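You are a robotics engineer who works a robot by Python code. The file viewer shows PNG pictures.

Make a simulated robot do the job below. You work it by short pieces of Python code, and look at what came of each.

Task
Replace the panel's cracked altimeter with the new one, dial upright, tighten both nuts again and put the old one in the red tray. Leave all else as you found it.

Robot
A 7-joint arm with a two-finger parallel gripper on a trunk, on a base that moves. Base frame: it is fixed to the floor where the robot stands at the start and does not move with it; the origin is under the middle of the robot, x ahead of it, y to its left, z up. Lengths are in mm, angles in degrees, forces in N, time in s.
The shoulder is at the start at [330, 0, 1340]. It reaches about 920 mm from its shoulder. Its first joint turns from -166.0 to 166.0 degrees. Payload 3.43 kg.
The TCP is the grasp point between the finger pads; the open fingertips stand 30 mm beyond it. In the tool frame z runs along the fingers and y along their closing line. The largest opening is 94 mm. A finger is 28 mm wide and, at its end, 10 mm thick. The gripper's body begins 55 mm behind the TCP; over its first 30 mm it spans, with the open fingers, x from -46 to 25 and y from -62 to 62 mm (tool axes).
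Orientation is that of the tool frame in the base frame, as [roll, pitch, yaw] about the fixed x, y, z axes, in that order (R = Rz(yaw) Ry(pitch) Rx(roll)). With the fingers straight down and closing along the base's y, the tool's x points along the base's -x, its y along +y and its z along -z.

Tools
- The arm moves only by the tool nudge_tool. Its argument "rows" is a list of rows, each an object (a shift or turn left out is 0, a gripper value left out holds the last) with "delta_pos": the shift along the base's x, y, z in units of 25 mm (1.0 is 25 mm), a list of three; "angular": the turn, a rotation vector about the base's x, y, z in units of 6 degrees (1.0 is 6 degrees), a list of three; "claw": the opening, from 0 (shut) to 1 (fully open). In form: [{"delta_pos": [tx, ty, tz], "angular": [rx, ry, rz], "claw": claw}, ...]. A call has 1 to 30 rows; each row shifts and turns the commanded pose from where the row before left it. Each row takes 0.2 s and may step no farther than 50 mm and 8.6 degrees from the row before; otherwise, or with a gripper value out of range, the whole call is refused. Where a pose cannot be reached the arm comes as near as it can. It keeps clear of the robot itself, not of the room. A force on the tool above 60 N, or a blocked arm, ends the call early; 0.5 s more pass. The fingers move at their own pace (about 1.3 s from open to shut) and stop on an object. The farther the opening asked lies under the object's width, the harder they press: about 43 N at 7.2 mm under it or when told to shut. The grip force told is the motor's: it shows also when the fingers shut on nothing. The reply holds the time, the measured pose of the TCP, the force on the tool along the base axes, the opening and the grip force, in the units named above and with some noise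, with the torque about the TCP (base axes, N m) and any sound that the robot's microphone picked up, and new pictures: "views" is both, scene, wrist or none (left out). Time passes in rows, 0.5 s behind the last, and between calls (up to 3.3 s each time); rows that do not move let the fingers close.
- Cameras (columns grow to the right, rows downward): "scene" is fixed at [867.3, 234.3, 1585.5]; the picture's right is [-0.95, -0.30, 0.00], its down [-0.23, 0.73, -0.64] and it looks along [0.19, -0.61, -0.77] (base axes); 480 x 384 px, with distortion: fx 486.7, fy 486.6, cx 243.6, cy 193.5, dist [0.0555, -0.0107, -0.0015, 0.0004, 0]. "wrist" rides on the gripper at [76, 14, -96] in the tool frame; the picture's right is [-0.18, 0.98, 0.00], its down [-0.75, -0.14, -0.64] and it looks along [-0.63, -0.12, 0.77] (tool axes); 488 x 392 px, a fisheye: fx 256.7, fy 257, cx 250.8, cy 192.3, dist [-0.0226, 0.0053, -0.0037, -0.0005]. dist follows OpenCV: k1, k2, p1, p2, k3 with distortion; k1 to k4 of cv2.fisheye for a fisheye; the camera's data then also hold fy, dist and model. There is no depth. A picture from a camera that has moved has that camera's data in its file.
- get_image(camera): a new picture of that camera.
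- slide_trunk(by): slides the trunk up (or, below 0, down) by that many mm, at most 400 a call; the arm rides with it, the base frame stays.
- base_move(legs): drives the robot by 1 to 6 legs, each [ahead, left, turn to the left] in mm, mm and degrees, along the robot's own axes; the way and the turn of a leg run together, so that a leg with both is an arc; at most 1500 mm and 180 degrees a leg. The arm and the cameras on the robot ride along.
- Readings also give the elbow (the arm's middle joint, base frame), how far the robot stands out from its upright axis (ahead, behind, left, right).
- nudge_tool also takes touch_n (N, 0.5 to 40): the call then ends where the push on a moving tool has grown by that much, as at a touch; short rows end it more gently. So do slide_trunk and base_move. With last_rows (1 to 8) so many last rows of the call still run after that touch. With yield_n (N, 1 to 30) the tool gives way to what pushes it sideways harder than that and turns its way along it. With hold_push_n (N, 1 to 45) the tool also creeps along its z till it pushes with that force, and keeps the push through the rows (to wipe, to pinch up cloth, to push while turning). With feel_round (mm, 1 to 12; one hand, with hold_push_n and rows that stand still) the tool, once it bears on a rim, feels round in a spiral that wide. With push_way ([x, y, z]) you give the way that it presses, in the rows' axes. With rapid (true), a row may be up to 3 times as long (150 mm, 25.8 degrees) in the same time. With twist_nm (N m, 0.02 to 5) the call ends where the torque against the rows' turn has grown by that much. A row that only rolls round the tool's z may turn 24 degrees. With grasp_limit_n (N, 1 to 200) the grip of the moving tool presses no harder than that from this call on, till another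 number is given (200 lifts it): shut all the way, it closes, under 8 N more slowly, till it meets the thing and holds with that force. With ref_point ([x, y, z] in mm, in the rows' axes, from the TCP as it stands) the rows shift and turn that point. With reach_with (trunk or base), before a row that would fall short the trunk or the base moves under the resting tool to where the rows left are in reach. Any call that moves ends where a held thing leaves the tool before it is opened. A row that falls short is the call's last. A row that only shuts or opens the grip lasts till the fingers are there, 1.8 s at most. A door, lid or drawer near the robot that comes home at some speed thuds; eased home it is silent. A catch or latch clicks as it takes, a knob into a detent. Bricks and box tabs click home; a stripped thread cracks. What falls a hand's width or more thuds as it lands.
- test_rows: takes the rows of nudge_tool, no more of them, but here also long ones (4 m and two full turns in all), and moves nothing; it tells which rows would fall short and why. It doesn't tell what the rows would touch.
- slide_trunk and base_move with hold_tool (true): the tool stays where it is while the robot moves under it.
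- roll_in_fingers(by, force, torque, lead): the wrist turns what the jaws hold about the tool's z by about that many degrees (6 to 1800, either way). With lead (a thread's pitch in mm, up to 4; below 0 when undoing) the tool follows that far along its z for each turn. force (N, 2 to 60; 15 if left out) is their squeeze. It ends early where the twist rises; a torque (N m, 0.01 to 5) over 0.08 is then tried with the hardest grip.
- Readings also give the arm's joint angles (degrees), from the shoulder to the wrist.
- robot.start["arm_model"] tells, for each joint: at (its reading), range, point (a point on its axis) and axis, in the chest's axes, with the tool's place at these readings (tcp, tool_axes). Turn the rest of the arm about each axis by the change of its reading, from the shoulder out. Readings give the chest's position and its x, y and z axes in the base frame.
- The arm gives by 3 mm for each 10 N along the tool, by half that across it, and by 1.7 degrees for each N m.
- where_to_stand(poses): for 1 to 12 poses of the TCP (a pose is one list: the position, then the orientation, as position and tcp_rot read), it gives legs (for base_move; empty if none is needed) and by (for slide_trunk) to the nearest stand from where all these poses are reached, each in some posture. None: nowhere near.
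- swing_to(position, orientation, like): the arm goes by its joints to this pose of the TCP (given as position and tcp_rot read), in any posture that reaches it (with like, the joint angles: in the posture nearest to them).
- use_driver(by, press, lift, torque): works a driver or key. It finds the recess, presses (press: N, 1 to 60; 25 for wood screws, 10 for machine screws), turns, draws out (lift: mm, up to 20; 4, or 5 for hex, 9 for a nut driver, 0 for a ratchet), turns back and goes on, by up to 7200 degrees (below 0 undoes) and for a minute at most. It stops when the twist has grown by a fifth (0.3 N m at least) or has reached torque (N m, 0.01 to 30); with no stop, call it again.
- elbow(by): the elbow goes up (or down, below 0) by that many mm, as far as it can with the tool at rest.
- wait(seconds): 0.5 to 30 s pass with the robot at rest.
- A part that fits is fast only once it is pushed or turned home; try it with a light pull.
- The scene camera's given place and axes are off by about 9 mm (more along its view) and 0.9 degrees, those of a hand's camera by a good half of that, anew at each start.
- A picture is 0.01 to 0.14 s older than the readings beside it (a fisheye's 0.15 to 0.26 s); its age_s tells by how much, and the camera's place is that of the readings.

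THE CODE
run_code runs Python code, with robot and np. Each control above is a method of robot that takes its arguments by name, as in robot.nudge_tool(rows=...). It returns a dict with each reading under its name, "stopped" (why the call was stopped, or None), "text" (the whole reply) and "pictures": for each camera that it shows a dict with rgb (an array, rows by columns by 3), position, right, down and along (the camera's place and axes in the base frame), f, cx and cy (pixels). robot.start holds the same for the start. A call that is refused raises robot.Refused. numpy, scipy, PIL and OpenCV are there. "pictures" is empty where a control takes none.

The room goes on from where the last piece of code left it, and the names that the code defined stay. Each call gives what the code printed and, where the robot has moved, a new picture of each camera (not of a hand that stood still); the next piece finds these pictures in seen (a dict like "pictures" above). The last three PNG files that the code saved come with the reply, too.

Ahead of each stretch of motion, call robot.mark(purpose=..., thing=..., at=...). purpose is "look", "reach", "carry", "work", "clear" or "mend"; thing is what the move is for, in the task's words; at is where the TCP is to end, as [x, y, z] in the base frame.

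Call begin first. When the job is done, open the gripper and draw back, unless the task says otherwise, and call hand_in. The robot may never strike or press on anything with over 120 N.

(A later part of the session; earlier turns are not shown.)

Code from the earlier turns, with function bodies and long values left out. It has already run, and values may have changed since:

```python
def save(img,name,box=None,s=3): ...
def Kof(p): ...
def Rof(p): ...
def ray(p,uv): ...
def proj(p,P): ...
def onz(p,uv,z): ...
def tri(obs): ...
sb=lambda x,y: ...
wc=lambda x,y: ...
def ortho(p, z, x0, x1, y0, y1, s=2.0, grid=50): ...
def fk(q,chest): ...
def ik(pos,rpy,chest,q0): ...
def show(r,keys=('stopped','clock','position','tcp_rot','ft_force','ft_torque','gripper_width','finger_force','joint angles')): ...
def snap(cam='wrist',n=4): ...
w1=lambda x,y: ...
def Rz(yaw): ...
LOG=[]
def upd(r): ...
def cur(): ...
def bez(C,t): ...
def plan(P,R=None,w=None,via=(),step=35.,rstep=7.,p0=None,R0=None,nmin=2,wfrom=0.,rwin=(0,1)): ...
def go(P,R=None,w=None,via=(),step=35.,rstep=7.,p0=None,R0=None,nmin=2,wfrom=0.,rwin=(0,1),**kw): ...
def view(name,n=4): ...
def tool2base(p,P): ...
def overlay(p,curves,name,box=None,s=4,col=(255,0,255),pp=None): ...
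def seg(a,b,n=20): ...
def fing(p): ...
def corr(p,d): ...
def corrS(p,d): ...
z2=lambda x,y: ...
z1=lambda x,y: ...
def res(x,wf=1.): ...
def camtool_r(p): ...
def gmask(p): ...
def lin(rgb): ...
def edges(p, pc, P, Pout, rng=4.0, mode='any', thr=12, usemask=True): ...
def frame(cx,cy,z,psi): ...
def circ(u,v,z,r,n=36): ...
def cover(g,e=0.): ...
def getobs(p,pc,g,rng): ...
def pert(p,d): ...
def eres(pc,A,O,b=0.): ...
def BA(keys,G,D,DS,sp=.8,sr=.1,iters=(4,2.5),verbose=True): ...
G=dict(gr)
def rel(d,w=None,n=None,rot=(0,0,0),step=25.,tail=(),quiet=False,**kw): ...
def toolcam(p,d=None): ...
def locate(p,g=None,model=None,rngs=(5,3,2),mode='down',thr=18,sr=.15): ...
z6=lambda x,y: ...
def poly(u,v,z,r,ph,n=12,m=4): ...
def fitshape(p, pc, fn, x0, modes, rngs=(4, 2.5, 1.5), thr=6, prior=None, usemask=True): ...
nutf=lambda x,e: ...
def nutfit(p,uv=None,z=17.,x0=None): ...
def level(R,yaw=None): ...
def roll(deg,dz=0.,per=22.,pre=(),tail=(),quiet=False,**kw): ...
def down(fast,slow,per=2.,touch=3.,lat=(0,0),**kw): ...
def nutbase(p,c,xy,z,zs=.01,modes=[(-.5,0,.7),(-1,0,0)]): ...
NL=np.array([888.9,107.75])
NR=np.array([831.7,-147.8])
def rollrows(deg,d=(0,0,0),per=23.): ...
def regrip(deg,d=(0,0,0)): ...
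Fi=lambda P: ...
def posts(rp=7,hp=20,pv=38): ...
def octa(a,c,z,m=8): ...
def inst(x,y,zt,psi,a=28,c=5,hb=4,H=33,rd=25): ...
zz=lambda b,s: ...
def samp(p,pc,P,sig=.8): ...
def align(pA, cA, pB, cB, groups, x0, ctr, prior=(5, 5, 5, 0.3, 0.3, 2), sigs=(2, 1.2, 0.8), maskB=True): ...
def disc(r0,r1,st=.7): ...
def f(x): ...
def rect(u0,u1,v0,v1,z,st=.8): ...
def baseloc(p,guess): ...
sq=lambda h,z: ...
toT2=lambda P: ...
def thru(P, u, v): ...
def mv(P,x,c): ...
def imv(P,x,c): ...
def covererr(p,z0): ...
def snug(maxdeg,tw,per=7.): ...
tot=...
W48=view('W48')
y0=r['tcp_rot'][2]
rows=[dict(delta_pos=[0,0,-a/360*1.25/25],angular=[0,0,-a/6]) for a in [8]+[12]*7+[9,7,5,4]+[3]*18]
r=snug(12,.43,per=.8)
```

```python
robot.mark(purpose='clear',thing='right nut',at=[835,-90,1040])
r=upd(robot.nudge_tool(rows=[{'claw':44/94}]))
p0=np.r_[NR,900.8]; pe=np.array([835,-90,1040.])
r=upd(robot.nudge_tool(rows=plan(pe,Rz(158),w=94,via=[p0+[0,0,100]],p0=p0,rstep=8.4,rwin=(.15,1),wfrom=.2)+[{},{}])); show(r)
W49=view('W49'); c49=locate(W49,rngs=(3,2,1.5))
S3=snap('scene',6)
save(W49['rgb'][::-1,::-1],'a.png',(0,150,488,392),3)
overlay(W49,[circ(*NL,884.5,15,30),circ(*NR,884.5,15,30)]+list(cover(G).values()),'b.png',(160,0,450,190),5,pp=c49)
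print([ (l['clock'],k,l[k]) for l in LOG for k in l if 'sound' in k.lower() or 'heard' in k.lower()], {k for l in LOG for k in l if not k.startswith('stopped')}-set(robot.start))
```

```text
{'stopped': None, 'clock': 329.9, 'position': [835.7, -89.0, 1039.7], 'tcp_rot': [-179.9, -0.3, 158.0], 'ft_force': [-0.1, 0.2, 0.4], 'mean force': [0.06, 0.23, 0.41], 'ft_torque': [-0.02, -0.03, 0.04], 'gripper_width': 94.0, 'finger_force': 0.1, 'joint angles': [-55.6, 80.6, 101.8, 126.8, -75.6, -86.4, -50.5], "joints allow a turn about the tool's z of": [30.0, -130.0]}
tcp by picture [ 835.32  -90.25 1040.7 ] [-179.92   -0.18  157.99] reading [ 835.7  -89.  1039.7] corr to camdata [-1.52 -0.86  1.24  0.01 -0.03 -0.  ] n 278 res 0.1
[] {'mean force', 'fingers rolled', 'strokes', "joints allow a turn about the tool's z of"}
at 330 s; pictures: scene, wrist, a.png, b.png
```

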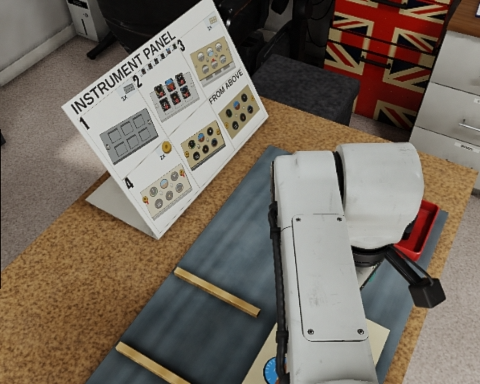

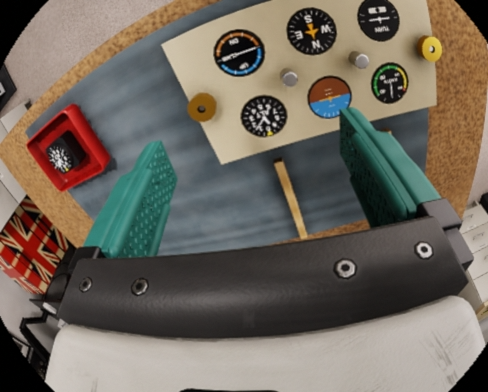

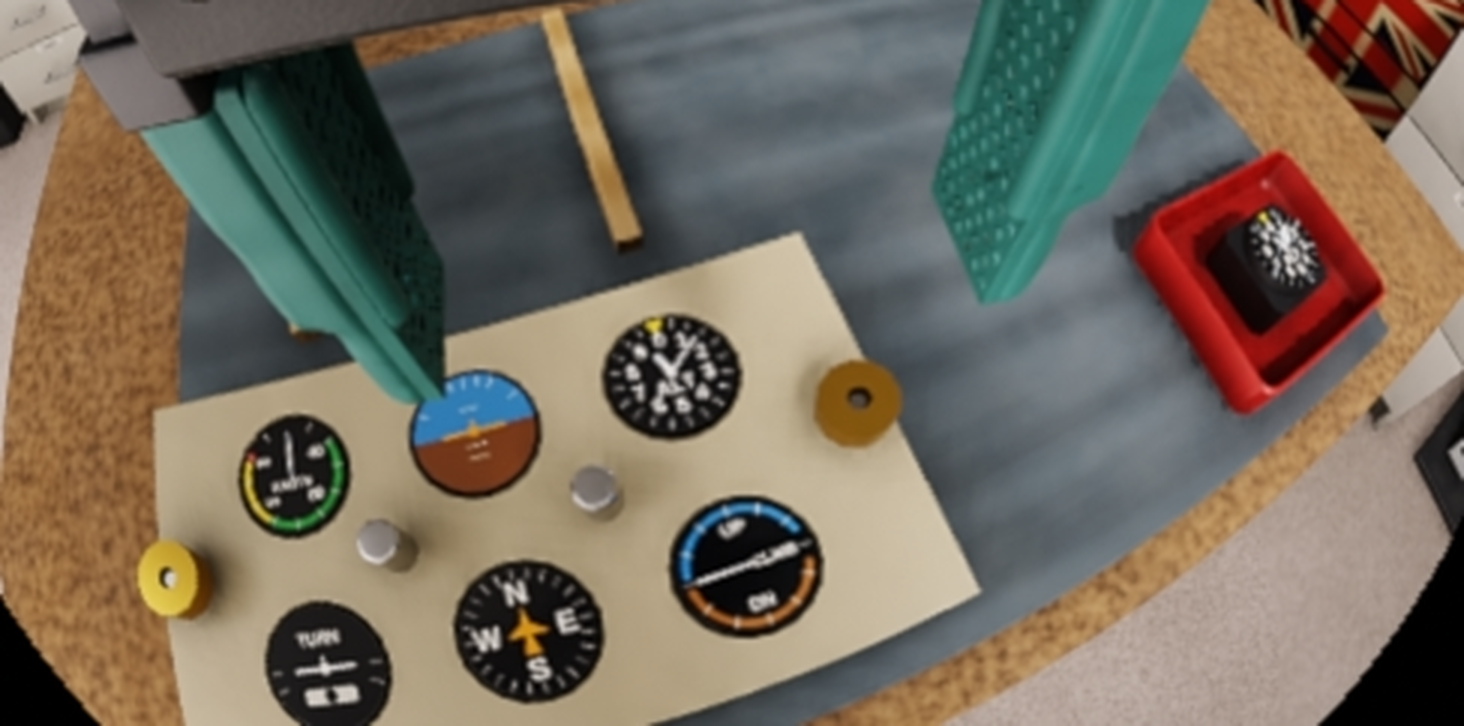

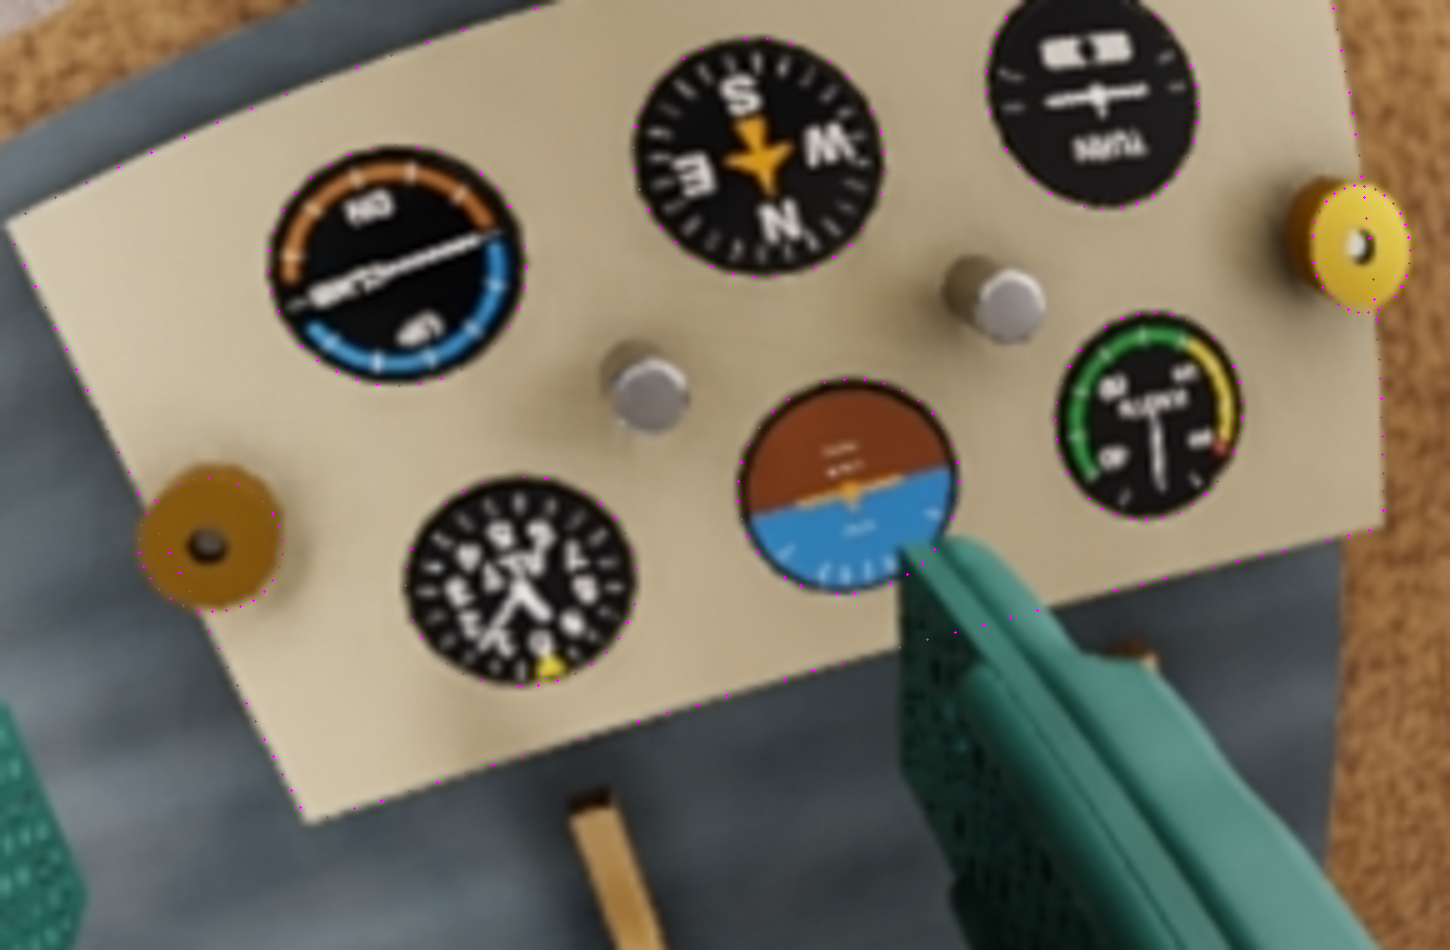

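Request:
hand_in()

```text
Handed in.
```

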